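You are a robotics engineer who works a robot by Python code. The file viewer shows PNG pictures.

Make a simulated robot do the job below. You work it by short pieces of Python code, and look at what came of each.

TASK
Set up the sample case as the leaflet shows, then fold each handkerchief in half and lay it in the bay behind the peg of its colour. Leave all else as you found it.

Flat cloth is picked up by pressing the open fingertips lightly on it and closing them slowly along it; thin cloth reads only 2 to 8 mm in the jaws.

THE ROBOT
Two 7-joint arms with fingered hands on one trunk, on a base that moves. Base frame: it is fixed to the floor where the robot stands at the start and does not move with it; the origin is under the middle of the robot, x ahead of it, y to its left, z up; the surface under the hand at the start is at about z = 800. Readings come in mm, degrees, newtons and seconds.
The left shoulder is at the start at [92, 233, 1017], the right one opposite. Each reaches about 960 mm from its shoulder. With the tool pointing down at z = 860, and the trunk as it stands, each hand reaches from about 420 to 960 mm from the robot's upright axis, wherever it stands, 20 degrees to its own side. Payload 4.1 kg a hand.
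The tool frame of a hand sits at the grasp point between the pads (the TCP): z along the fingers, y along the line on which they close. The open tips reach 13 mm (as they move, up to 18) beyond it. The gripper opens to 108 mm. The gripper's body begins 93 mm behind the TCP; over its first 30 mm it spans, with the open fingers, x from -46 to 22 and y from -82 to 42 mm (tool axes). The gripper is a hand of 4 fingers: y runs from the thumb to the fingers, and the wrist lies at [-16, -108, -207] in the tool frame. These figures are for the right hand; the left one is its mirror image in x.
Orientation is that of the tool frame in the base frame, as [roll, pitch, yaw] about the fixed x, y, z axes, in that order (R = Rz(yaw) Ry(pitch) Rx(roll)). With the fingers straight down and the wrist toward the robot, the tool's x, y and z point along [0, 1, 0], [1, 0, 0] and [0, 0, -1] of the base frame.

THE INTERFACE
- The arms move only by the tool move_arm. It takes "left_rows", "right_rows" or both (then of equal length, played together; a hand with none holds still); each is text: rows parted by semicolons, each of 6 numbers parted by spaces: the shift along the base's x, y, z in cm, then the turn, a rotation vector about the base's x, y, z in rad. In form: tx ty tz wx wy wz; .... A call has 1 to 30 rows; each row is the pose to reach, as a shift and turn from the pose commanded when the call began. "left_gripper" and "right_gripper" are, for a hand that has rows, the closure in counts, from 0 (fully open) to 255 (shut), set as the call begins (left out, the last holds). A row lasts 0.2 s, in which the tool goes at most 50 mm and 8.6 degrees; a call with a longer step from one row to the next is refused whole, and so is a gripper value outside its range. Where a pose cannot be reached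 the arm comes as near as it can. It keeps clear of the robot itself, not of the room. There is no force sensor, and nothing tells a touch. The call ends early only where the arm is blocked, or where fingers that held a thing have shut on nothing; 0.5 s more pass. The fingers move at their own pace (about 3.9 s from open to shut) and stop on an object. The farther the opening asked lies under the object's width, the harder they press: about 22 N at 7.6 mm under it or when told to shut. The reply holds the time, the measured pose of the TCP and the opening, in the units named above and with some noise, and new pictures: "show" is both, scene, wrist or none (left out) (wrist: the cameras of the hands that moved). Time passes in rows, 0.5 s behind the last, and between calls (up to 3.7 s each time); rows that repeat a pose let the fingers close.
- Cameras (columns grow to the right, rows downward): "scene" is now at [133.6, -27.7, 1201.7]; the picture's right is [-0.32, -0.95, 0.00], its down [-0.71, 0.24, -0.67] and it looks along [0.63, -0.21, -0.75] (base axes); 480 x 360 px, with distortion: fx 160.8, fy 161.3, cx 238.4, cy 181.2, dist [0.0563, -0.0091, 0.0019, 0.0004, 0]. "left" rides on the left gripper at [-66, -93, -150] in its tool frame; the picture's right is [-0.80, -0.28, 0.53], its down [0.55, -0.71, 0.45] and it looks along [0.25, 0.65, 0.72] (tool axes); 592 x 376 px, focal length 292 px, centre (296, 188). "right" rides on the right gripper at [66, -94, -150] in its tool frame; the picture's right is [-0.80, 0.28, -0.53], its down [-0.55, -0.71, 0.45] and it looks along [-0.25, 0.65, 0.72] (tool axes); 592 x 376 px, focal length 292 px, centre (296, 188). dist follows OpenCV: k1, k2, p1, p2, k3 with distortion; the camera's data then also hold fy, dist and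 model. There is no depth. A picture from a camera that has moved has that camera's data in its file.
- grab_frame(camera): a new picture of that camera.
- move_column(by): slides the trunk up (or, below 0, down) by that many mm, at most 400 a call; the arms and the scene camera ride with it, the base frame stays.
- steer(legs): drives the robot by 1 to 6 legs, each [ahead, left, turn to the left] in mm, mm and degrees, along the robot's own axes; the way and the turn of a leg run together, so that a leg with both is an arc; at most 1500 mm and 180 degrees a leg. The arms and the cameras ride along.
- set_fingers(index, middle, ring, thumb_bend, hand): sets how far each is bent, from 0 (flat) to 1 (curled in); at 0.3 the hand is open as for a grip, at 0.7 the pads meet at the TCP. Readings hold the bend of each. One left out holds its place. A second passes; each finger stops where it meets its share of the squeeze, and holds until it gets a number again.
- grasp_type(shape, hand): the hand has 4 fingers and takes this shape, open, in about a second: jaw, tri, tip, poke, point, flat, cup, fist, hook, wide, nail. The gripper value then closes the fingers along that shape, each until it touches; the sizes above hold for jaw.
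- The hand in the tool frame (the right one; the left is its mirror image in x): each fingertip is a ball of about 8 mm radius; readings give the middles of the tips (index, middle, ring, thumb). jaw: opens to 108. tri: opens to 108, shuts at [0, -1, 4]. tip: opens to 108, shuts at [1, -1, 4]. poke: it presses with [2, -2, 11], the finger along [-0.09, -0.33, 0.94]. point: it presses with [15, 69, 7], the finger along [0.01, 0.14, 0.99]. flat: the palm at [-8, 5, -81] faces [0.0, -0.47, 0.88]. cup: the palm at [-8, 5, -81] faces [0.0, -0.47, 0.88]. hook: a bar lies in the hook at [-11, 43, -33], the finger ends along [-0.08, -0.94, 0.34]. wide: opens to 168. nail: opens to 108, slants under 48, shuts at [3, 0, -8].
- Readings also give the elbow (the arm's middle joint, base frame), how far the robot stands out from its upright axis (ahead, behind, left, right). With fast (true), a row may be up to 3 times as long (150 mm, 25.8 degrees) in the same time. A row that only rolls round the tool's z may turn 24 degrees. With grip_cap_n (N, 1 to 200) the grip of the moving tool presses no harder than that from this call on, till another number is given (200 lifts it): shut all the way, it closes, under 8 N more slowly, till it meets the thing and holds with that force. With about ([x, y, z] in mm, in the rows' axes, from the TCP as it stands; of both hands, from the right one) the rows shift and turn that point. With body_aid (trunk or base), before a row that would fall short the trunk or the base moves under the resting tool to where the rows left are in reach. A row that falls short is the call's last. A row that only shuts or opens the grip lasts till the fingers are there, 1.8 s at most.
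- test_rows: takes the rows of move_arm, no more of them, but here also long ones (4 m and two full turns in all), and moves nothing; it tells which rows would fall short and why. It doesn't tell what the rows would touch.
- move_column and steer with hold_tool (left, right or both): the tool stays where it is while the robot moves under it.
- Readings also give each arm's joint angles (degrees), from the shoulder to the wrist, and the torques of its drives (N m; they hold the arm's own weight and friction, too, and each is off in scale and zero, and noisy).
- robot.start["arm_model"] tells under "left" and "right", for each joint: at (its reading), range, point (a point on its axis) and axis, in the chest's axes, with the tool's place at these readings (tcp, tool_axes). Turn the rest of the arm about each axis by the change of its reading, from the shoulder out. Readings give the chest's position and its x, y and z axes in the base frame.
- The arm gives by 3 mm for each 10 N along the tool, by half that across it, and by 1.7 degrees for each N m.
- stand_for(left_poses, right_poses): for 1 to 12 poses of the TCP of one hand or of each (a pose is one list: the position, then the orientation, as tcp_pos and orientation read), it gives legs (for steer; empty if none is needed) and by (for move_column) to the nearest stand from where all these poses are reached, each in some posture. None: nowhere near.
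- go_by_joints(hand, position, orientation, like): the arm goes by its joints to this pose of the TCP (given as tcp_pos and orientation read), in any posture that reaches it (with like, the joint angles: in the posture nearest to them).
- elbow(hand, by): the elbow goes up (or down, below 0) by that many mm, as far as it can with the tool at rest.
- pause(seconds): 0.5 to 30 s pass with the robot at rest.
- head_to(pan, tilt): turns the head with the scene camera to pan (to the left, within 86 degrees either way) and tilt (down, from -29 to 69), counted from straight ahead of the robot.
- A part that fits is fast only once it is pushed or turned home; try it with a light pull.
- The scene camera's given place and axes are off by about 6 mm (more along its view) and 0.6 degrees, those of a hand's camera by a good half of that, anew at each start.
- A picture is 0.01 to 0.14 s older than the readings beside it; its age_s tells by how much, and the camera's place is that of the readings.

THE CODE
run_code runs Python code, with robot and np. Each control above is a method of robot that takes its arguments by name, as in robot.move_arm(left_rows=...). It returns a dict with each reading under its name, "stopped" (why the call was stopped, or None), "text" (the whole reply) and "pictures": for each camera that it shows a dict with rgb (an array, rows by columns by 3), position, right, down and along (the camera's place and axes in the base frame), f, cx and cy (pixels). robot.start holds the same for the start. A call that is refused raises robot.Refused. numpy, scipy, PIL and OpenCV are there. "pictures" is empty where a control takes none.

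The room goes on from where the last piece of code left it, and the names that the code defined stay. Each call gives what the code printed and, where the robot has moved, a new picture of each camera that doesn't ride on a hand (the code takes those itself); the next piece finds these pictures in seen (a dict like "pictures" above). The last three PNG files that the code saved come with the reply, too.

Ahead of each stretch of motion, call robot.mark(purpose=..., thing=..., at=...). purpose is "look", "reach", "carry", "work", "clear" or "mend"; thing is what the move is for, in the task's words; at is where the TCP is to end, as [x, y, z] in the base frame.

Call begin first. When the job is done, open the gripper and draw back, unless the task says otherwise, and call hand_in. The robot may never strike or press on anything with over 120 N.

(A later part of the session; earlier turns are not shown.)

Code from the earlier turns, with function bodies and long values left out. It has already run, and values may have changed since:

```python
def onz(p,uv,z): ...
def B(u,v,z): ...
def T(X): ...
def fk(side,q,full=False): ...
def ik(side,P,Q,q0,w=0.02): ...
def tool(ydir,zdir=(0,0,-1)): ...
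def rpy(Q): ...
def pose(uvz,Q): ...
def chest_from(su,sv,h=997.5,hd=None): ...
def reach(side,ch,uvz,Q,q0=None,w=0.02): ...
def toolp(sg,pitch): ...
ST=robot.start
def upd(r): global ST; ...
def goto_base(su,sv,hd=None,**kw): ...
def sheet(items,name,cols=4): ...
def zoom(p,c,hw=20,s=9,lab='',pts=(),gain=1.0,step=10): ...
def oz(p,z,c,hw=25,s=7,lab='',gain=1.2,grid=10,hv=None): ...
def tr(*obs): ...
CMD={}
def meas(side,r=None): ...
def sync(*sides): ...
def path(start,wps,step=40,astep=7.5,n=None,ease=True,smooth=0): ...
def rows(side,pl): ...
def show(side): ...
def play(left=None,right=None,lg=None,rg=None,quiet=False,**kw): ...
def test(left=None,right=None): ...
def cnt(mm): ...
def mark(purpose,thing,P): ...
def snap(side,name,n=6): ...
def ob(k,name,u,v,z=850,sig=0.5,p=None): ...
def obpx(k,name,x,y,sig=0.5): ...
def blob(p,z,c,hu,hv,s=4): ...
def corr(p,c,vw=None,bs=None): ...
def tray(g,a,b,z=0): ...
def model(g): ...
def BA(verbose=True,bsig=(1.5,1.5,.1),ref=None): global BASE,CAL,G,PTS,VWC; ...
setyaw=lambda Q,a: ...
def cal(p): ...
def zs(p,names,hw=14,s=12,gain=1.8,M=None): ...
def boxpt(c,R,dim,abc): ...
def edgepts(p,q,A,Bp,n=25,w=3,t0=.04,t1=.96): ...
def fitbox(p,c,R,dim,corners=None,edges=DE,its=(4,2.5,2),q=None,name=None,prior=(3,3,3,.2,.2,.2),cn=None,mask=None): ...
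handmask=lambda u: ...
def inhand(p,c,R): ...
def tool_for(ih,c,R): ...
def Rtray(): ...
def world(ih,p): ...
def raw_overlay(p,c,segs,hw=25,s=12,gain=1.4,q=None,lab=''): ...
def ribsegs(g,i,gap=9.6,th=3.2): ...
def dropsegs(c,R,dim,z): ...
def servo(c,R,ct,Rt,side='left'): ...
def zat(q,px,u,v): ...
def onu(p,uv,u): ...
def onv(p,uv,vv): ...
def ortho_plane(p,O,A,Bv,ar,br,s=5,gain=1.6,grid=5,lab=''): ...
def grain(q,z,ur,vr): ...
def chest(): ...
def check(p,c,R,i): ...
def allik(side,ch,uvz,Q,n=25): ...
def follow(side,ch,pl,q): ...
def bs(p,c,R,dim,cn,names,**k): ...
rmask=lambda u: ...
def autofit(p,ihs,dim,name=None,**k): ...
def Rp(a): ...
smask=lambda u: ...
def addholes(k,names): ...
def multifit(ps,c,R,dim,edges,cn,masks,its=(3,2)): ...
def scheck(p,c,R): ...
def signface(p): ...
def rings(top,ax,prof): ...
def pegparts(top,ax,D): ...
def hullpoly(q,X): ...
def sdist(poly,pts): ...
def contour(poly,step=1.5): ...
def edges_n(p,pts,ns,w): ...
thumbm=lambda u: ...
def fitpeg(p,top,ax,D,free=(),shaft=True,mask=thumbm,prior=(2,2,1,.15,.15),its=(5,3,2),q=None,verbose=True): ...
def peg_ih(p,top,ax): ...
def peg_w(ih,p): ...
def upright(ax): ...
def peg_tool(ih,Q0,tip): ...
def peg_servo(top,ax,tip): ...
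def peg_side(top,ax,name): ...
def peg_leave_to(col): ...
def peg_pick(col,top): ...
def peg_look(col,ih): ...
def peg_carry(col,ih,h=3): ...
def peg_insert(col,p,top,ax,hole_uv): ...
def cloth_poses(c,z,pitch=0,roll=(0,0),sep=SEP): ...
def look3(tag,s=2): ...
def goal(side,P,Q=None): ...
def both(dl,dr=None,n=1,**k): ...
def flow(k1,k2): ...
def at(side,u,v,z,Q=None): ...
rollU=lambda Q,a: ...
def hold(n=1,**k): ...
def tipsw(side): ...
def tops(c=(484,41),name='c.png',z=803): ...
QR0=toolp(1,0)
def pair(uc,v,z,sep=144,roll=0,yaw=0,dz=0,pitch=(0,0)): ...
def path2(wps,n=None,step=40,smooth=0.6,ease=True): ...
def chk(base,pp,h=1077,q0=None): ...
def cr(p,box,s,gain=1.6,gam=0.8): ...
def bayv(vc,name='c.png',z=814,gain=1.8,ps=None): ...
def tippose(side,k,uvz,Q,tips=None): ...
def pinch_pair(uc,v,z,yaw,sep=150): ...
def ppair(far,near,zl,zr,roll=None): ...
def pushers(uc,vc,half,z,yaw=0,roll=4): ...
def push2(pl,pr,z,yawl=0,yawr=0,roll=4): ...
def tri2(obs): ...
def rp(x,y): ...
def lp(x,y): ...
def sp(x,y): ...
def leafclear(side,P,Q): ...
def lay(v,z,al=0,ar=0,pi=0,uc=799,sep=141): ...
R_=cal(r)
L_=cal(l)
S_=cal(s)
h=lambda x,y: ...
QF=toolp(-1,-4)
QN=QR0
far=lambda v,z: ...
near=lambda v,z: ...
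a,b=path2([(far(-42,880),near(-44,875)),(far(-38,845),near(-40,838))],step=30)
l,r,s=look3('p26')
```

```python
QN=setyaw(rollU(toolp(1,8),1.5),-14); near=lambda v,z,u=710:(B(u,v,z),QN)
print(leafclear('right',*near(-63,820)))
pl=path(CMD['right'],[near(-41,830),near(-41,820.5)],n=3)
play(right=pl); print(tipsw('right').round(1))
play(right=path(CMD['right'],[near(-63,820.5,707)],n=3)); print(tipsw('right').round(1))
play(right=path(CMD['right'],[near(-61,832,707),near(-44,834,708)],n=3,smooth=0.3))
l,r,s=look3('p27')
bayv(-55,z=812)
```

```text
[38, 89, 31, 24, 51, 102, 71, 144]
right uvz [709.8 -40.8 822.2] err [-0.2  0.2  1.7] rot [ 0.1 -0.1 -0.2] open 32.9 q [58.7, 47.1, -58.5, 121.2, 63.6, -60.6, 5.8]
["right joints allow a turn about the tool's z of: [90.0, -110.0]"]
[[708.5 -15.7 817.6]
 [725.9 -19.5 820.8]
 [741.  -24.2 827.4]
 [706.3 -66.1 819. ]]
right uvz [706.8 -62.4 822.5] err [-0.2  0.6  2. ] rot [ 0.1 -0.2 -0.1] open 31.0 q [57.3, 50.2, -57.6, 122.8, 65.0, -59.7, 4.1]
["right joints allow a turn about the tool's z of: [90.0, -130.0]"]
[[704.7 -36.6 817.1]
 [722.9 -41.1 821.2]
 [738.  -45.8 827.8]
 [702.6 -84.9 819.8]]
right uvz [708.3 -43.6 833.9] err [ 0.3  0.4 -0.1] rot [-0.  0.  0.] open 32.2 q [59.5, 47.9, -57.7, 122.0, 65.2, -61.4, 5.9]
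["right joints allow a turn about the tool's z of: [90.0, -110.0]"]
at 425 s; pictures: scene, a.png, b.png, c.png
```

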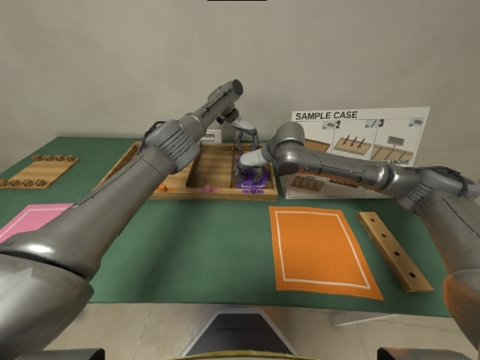

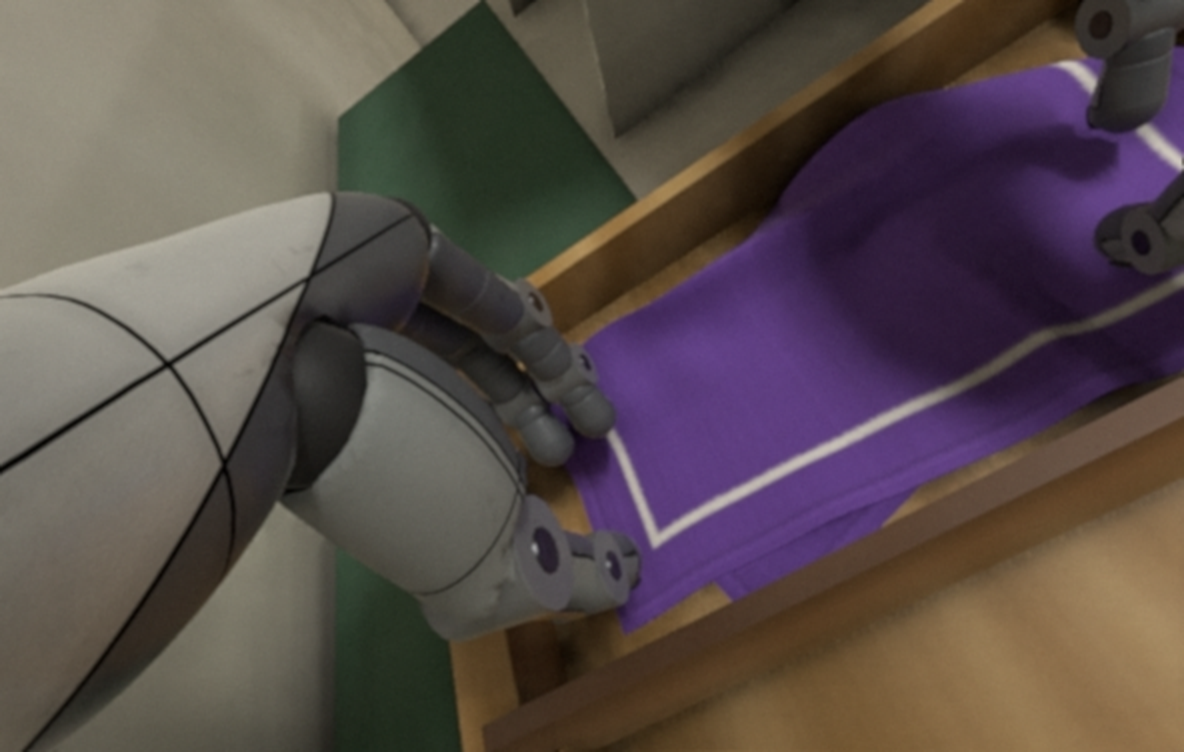

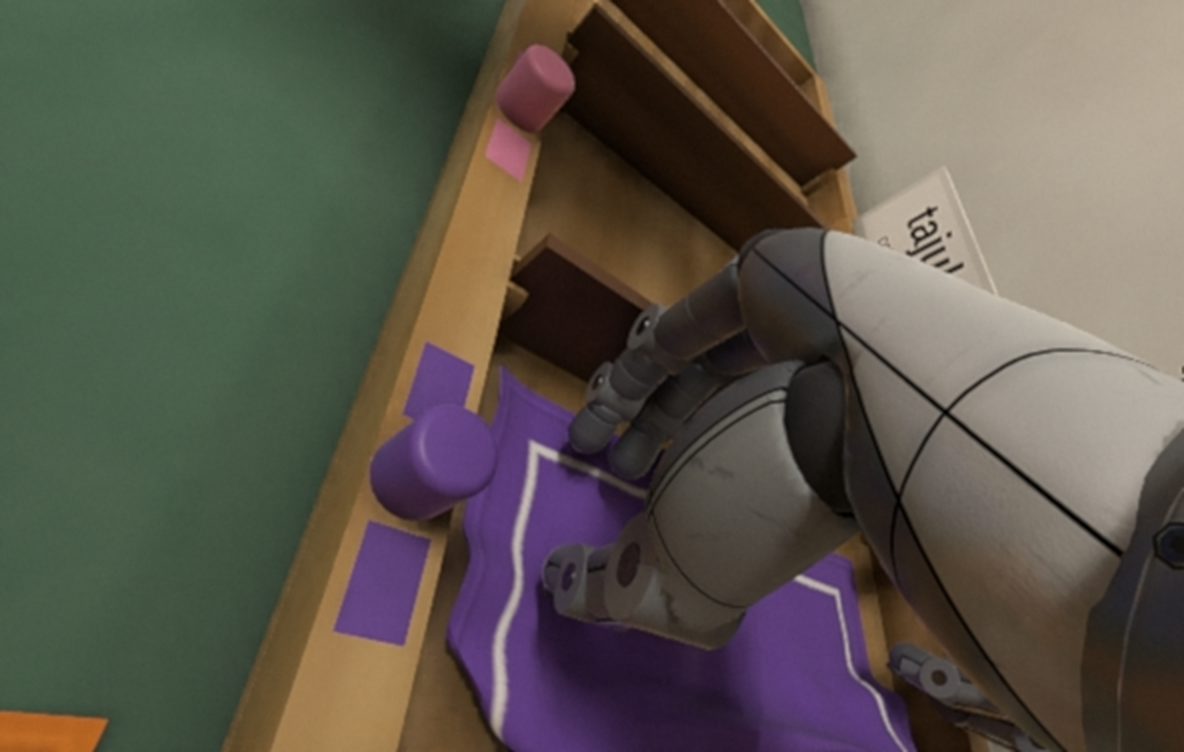

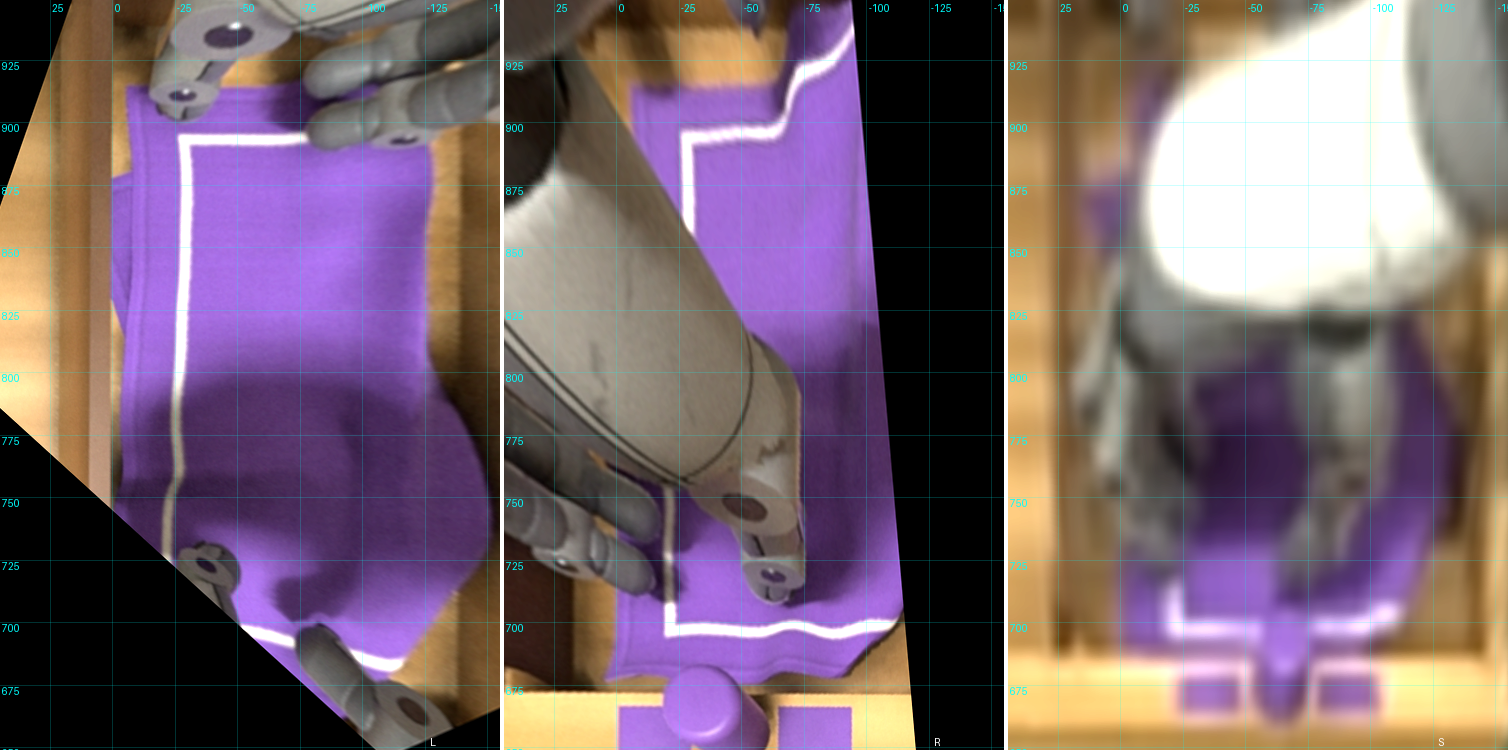

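```python
QN=setyaw(rollU(toolp(1,7),2.5),-14); near=lambda v,z,u=704:(B(u,v,z),QN)
QF=rollU(toolp(-1,-3),-0.5); far=lambda v,z,u=893:(B(u,v,z),QF)
print(leafclear('right',*near(-39,821)))
mark('mend','purple handkerchief',near(-39,821)[0])
a,b=path2([(far(-37,832),near(-40,829)),(far(-37,820.8),near(-39,821.2))],n=3)
play(left=a,right=b); print(tipsw('left').round(1),tipsw('right').round(1))
r_=hold(2,lg=255,rg=255); print(r_['stopped'])
print(tipsw('left').round(1),tipsw('right').round(1))
l,r,s=look3('p28')
bayv(-55,z=812)
```

```text
[45, 102, 53, 42, 74, 124, 92, 164]
left uvz [893.7 -38.1 821.4] err [ 0.7 -1.1  0.6] rot [-0.2  0.1 -0.1] open 33.8 q [80.1, 10.1, -38.5, 33.9, 87.8, -81.4, -59.1]
right uvz [703.8 -39.5 822.5] err [-0.2 -0.5  1.3] rot [-0.2 -0.3 -0. ] open 31.9 q [58.0, 47.3, -58.1, 121.9, 64.0, -60.1, 6.0]
["left joints allow a turn about the tool's z of: [0.0, -100.0]", "right joints allow a turn about the tool's z of: [90.0, -110.0]"]
[[883.9 -62.6 817.7]
 [903.7 -62.3 816.7]
 [921.8 -62.3 819.7]
 [895.3 -13.1 818.2]] [[701.6 -13.6 817.5]
 [719.8 -18.1 821.3]
 [735.  -22.9 827.7]
 [700.1 -64.5 818.3]]
left uvz [894.1 -37.6 822.5] err [ 1.1 -0.6  1.7] rot [-0.2  0.1 -0.1] open 0.0 q [80.5, 9.9, -38.4, 33.0, 87.9, -81.5, -59.5]
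right uvz [703.6 -39.2 822.4] err [-0.4 -0.2  1.2] rot [-0.1 -0.2  0. ] open 0.0 q [58.0, 47.3, -58.0, 121.8, 64.1, -60.0, 5.9]
["left joints allow a turn about the tool's z of: [0.0, -100.0]", "right joints allow a turn about the tool's z of: [90.0, -110.0]"]
None
[[884.8 -41.7 818.5]
 [904.3 -40.  817.5]
 [921.8 -37.4 820.8]
 [892.8 -29.4 818.8]] [[694.8 -33.2 816.5]
 [713.2 -44.3 821.1]
 [729.8 -44.6 824.2]
 [701.8 -41.9 821.1]]
at 430 s; pictures: scene, a.png, b.png, c.png
```

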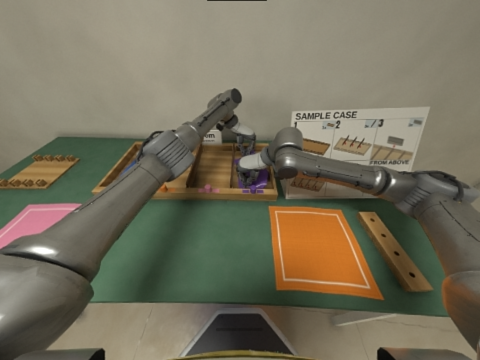

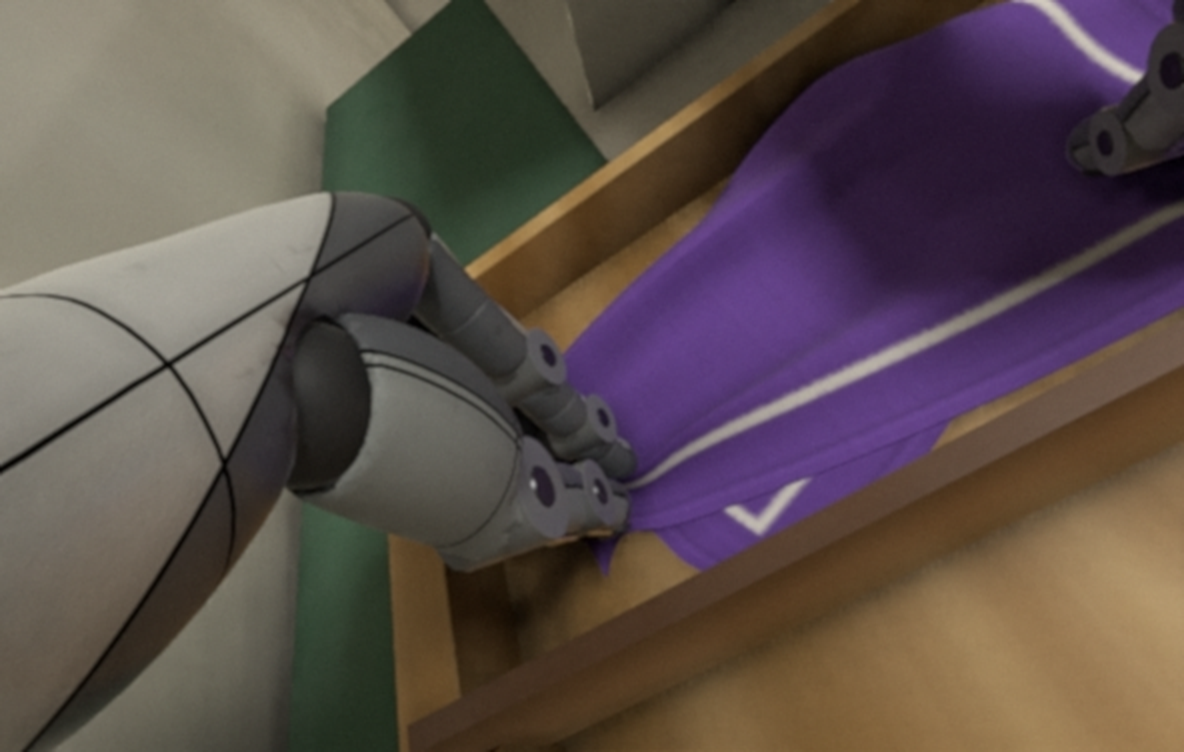

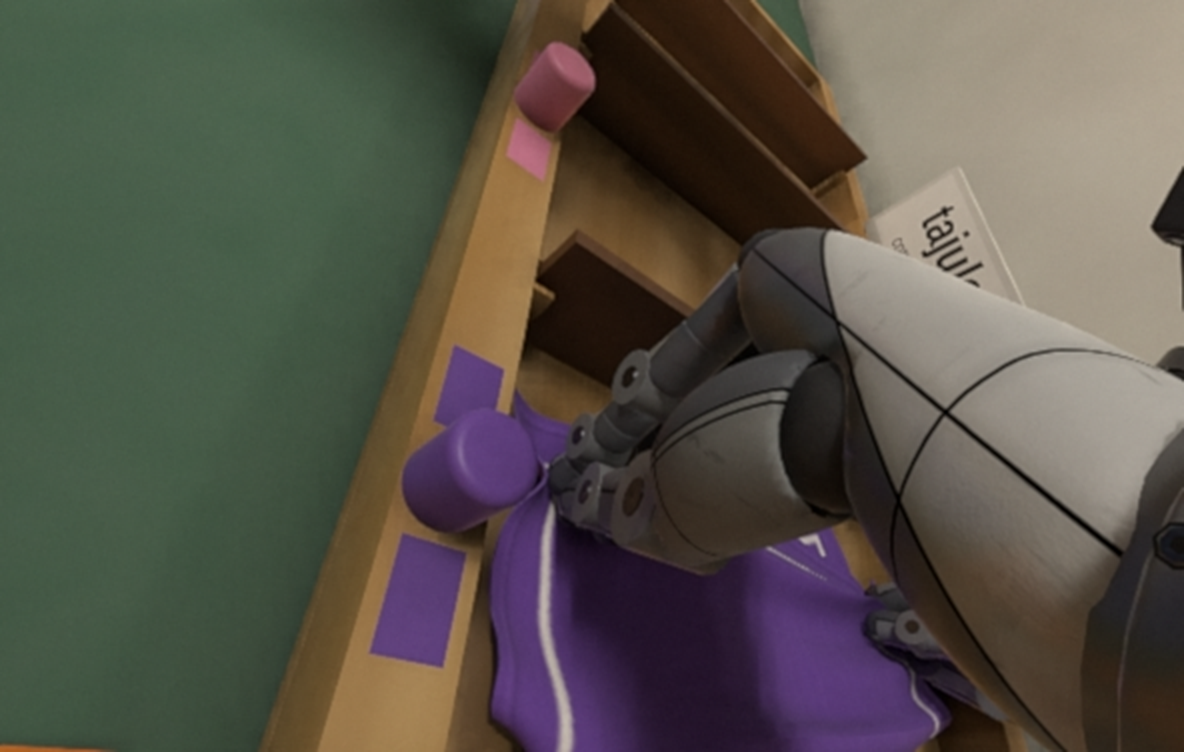

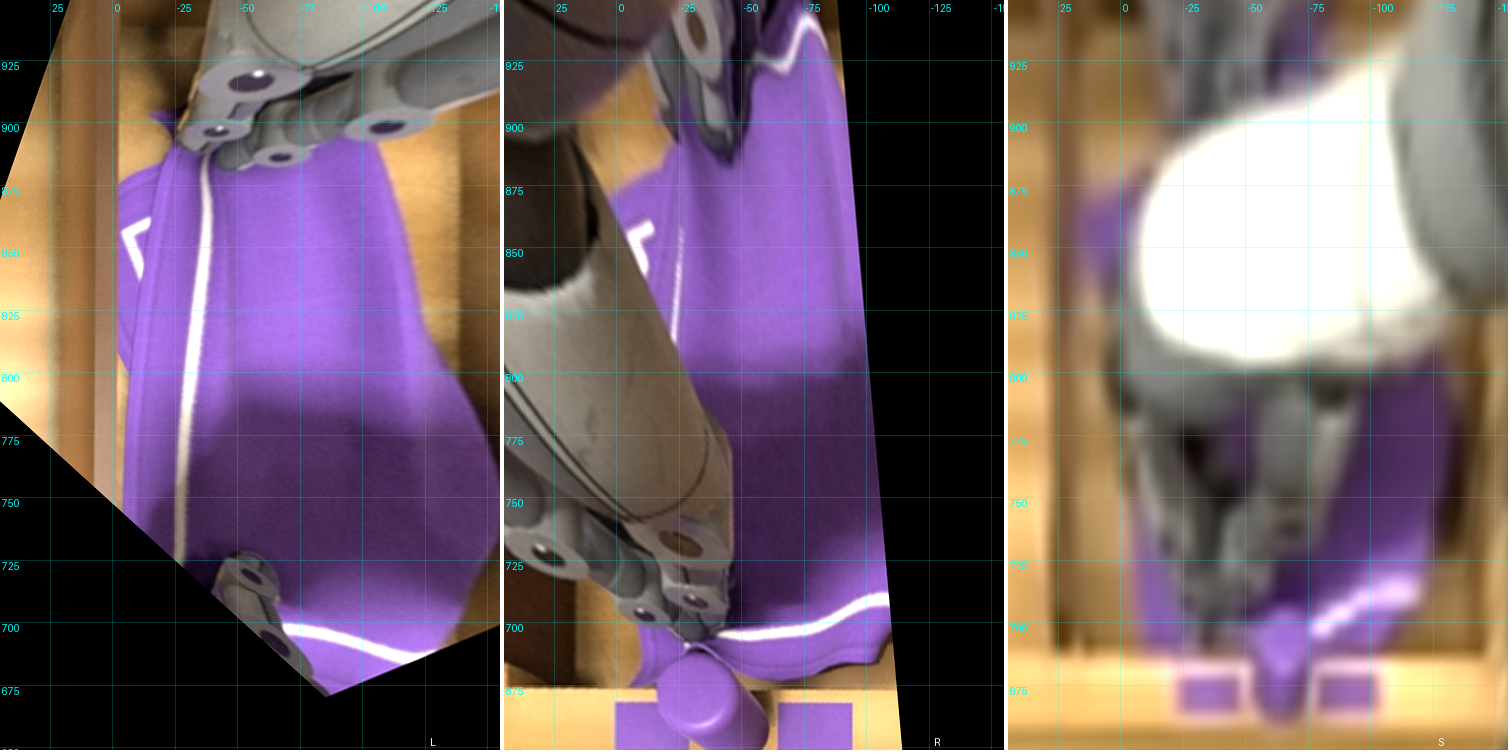

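```python
QF2=rollU(toolp(-1,3),0); QN2=setyaw(rollU(toolp(1,5),0),-10)
mark('mend','purple handkerchief',B(895,-10,1060))
a,b=path2([(far(-38,850),near(-40,850)),((B(895,-42,905),QF2),(B(702,-42,905),QN2))],step=28)
r_=play(left=a,right=b); print(r_['stopped'])
l,r,s=look3('p29')
bayv(-55,z=812)
```

```text
left uvz [895.  -42.5 905.2] err [-0.  -0.5  0.2] rot [ 0.1 -0.1  0. ] open 0.0 q [80.7, 16.9, -39.7, 52.4, 86.7, -81.9, -47.6]
right uvz [702.1 -42.4 905.3] err [ 0.1 -0.4  0.3] rot [-0.  0. -0.] open 0.0 q [67.7, 49.5, -53.2, 120.8, 80.9, -66.3, 2.1]
["left joints allow a turn about the tool's z of: [10.0, -80.0]", "right joints allow a turn about the tool's z of: [140.0, -90.0]"]
None
at 432 s; pictures: scene, a.png, b.png, c.png
```

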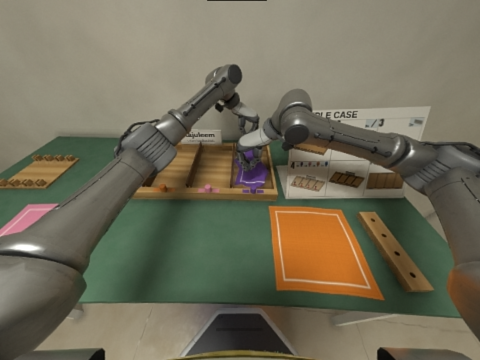

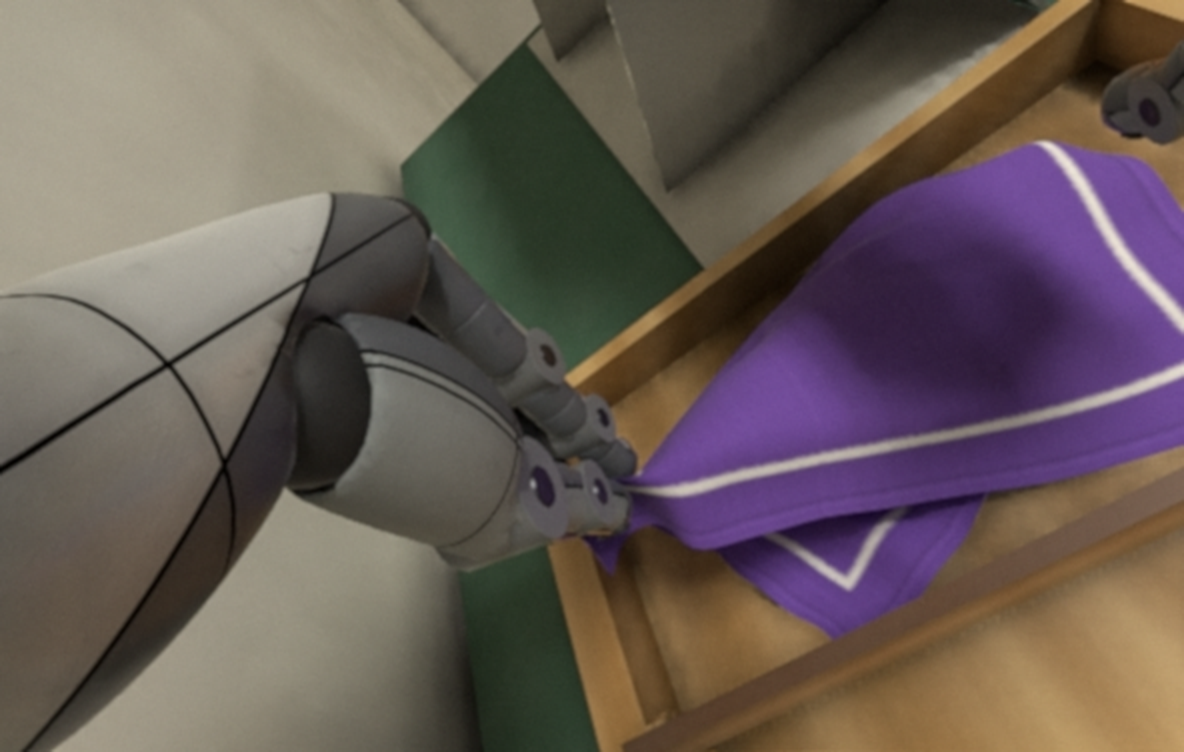

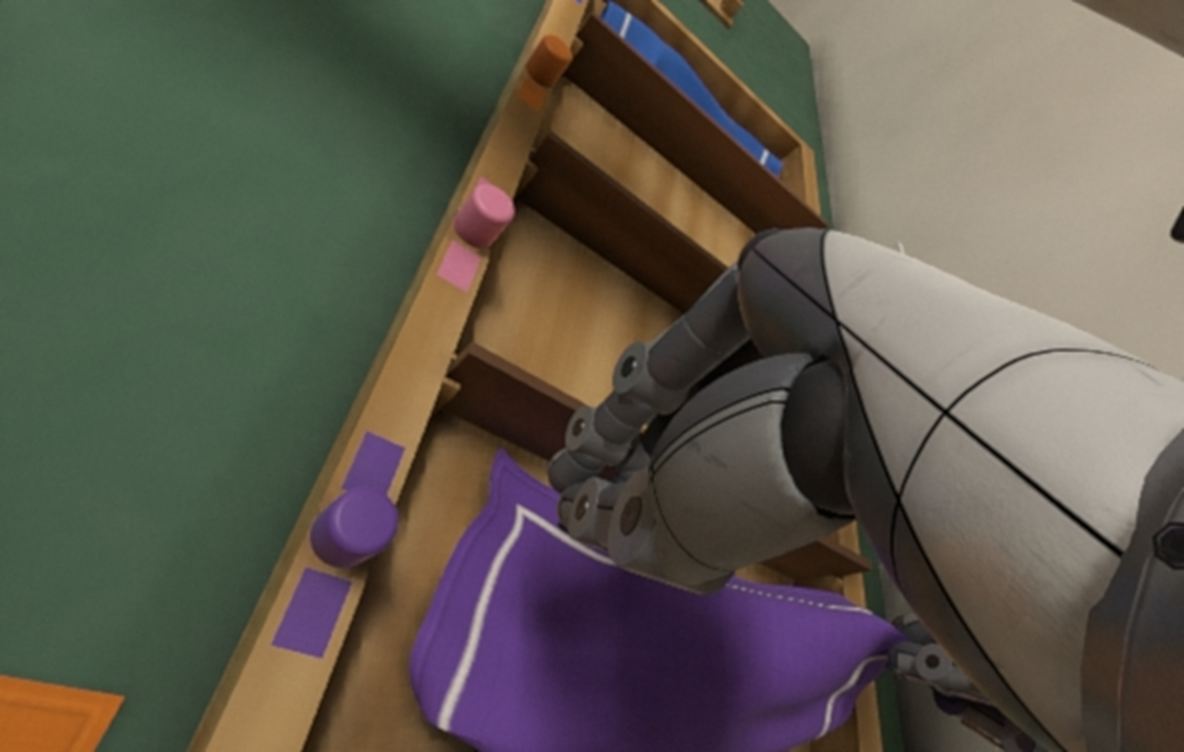

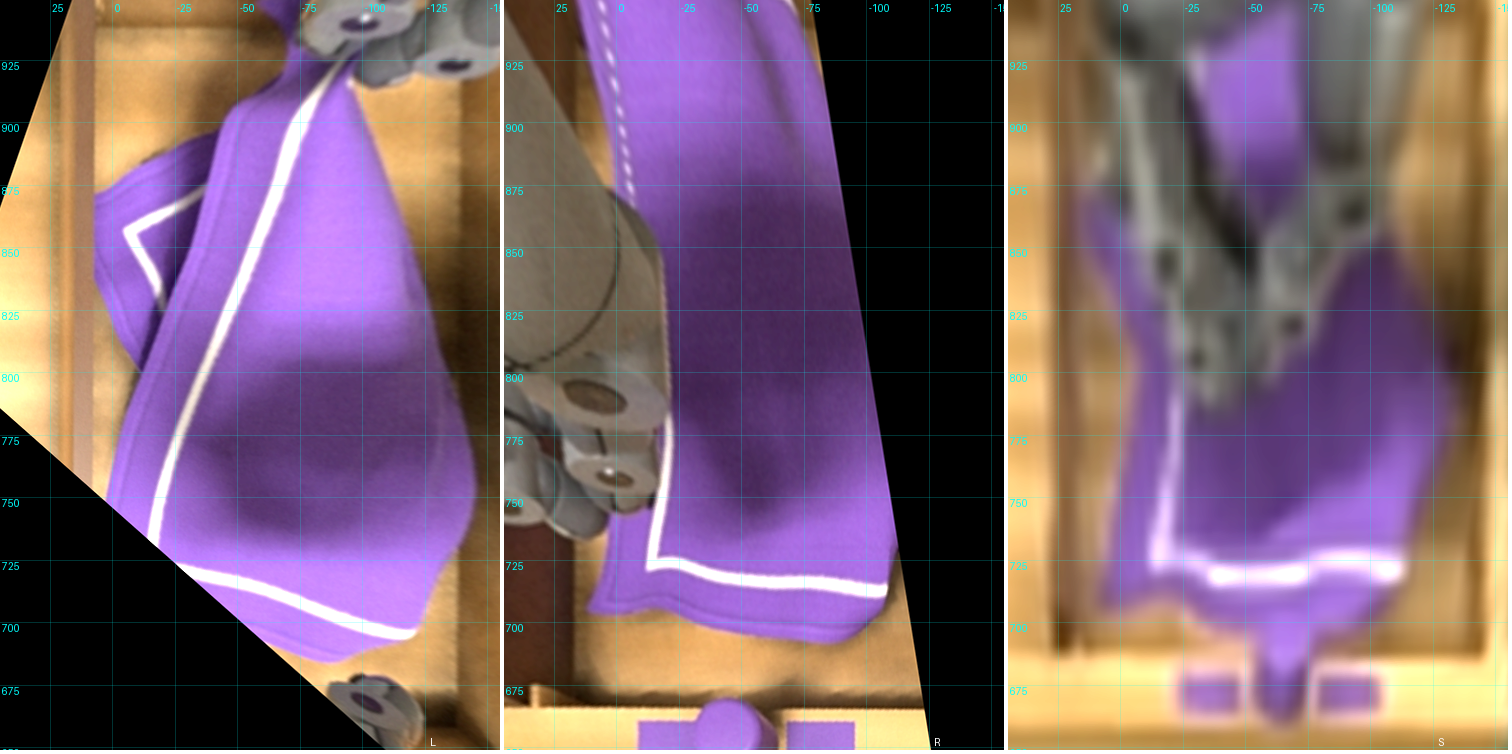

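```python
QN=setyaw(rollU(toolp(1,1),0.5),-24); near=lambda v,z,u=706:(B(u,v,z),QN)
for pp in (near(-41,821,728),near(-55,821,707)): print(leafclear('right',*pp),[T(pp[0]+pp[1]@np.array(t)).round(1).tolist() for t in ([9,25,3.7],[-10,26,3.5],[-28,25,0],[-2,-25,3.2])])
mark('mend','purple handkerchief',near(-39,821)[0])
a,b=path2([((B(890,-42,865),QF2),near(-44,870,722)),((B(886,-40,840),QF2),near(-42,836,728))],n=6)
play(left=a,right=b,rg=cnt(36))
l,r,s=look3('p30')
bayv(-55,z=812)
```

```text
[26, 95, 51, 31, 77, 124, 98, 167] [[730.0, -14.5, 817.4], [747.8, -21.3, 817.9], [763.7, -29.6, 821.7], [719.7, -64.6, 817.6]]
[38, 102, 38, 29, 61, 107, 79, 147] [[709.0, -28.5, 817.4], [726.8, -35.3, 817.9], [742.7, -43.6, 821.7], [698.7, -78.6, 817.6]]
left uvz [885.3 -40.6 840.4] err [-0.7 -0.6  0.4] rot [ 0.1 -0.1  0. ] open 0.0 q [74.1, 16.7, -40.9, 56.8, 83.9, -78.3, -47.8]
right uvz [727.6 -42.1 835.6] err [-0.4 -0.1 -0.4] rot [-0.1 -0.1  0. ] open 36.0 q [61.2, 46.3, -57.1, 116.9, 67.5, -63.1, 14.5]
["left joints allow a turn about the tool's z of: [10.0, -80.0]", "right joints allow a turn about the tool's z of: [120.0, -100.0]"]
at 433 s; pictures: scene, a.png, b.png, c.png
```

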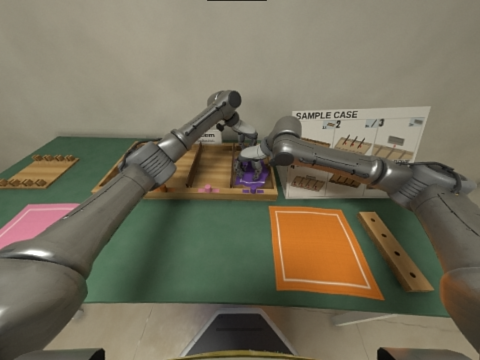

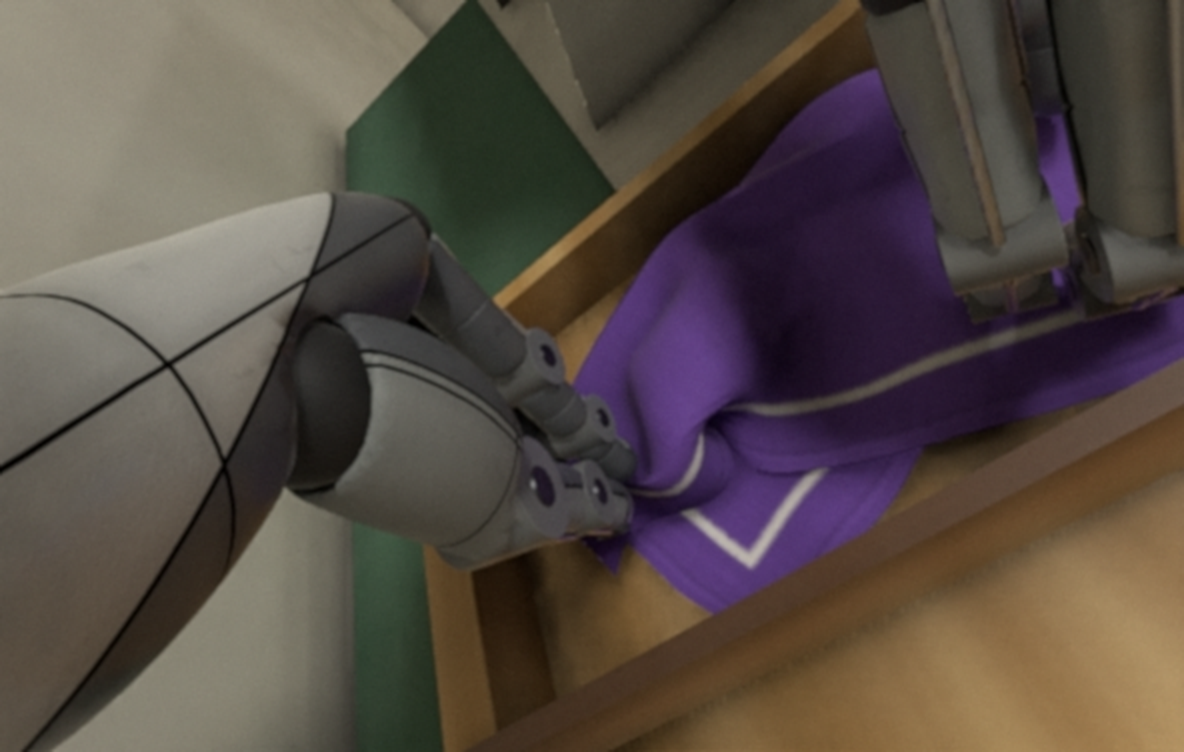

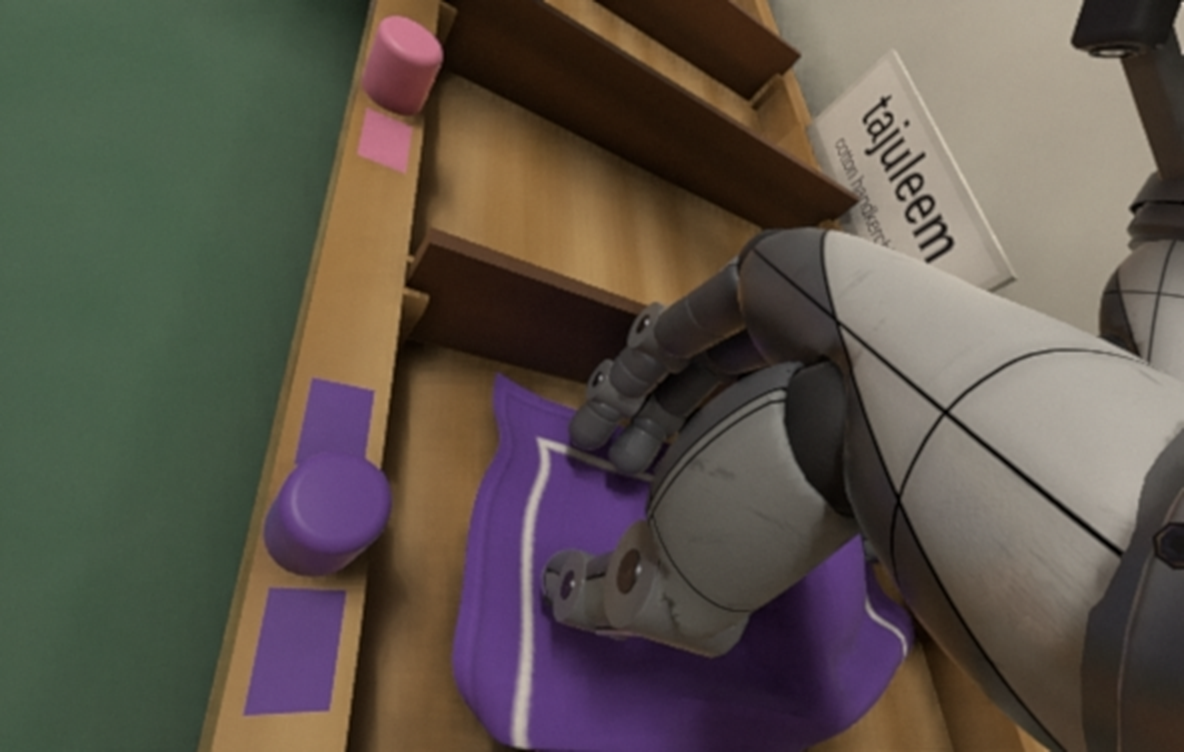

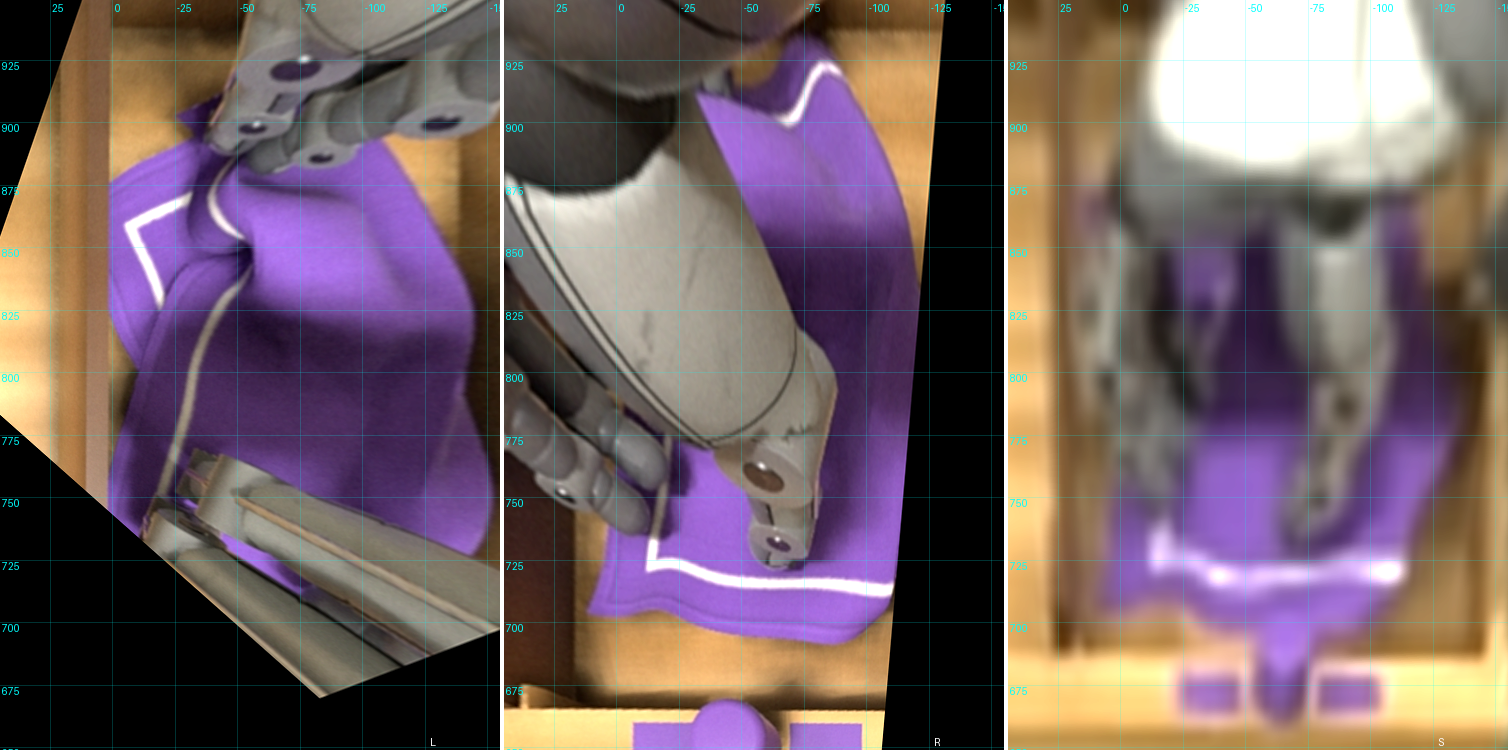

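```python
play(right=path(CMD['right'],[near(-41,820.3,728)],n=2),quiet=True); print(tipsw('right').round(1))
play(right=path(CMD['right'],[near(-53,820.3,713)],n=3),quiet=True); print(tipsw('right').round(1))
play(right=path(CMD['right'],[near(-51,829,713),near(-42,829,714)],n=2),quiet=True)
play(right=path(CMD['right'],[near(-41,820.0,714)],n=2)); print(tipsw('right').round(1))
l,r,s=look3('p31')
bayv(-55,z=812)
```

```text
["right joints allow a turn about the tool's z of: [140.0, -100.0]"]
[[729.9 -14.1 816.2]
 [747.3 -20.4 818.5]
 [762.9 -27.8 821.9]
 [718.9 -66.5 818.2]]
["right joints allow a turn about the tool's z of: [140.0, -110.0]"]
[[715.3 -25.7 816.4]
 [732.7 -32.  818.7]
 [748.3 -39.4 822.1]
 [704.9 -75.3 819.3]]
["right joints allow a turn about the tool's z of: [140.0, -100.0]"]
right uvz [714.5 -40.9 822.1] err [0.5 0.1 2.1] rot [-0.2 -0.2  0. ] open 34.1 q [59.3, 46.2, -57.9, 118.9, 64.7, -62.9, 16.0]
["right joints allow a turn about the tool's z of: [140.0, -100.0]"]
[[716.6 -14.3 816.4]
 [734.  -20.6 818.7]
 [749.6 -28.  822.1]
 [705.4 -65.1 819.4]]
at 437 s; pictures: scene, a.png, b.png, c.png
```

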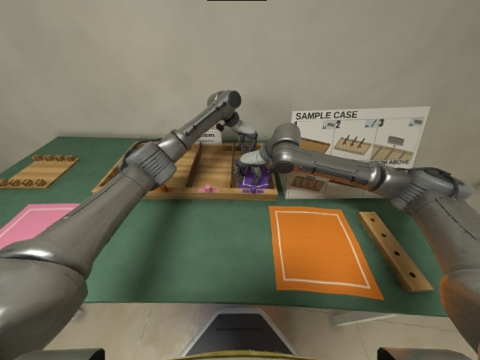

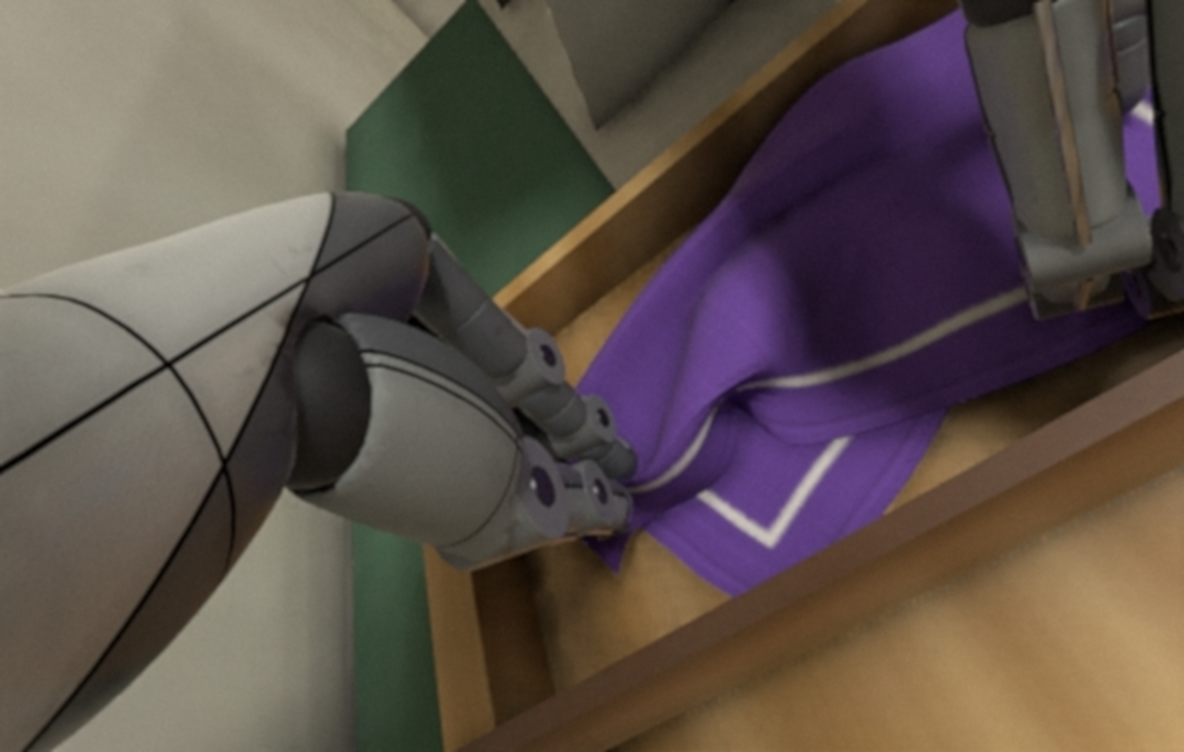

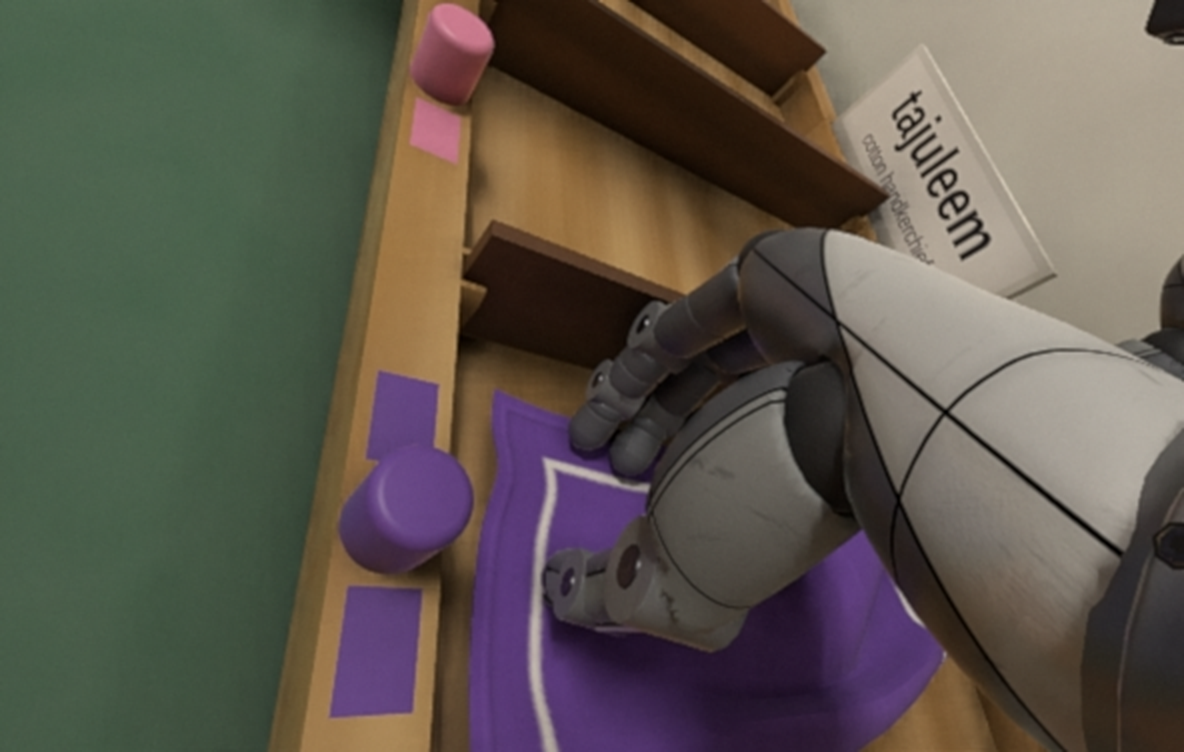

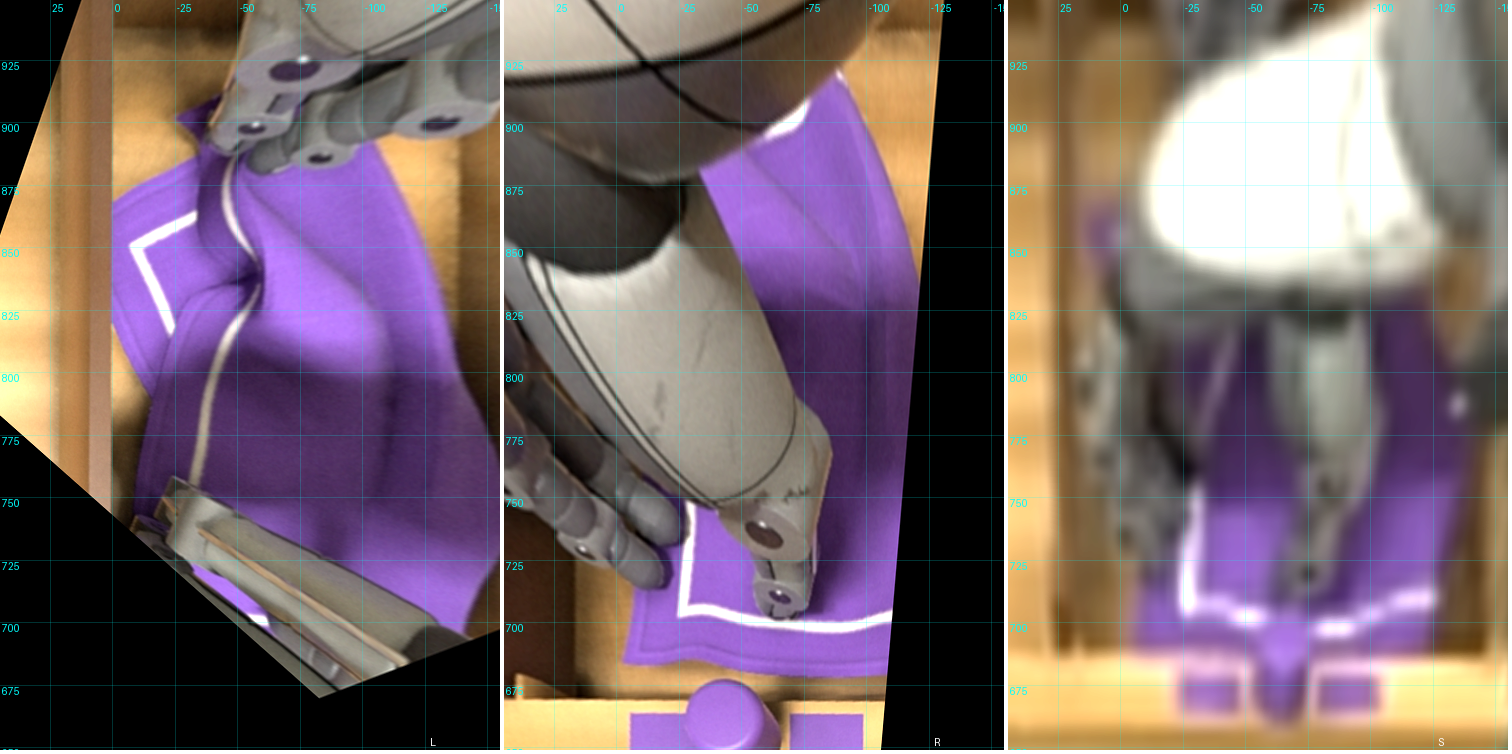

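```python
QN=setyaw(rollU(toolp(1,-2),2.5),-24); near=lambda v,z,u=714:(B(u,v,z),QN)
print(leafclear('right',*near(-41,820)))
play(right=[near(-41,820)],quiet=True); print(tipsw('right').round(1))
r_=play(right=[near(-41,820)]*2,rg=255); print(r_['stopped']); print(tipsw('right').round(1))
l,r,s=look3('p32')
bayv(-55,z=812)
```

```text
[24, 96, 45, 26, 72, 118, 93, 161]
["right joints allow a turn about the tool's z of: [140.0, -110.0]"]
[[716.3 -14.4 817.7]
 [733.7 -20.7 819. ]
 [749.4 -28.2 821.5]
 [705.3 -66.5 819.2]]
right uvz [714.  -40.7 821.2] err [0.  0.3 1.2] rot [-0.1 -0.1  0. ] open 0.0 q [58.0, 46.7, -56.4, 118.1, 67.9, -60.5, 14.4]
["right joints allow a turn about the tool's z of: [140.0, -110.0]"]
None
[[707.2 -31.5 816.4]
 [721.9 -50.5 819.2]
 [739.  -51.8 820.8]
 [712.4 -40.7 818.5]]
at 441 s; pictures: scene, a.png, b.png, c.png
```

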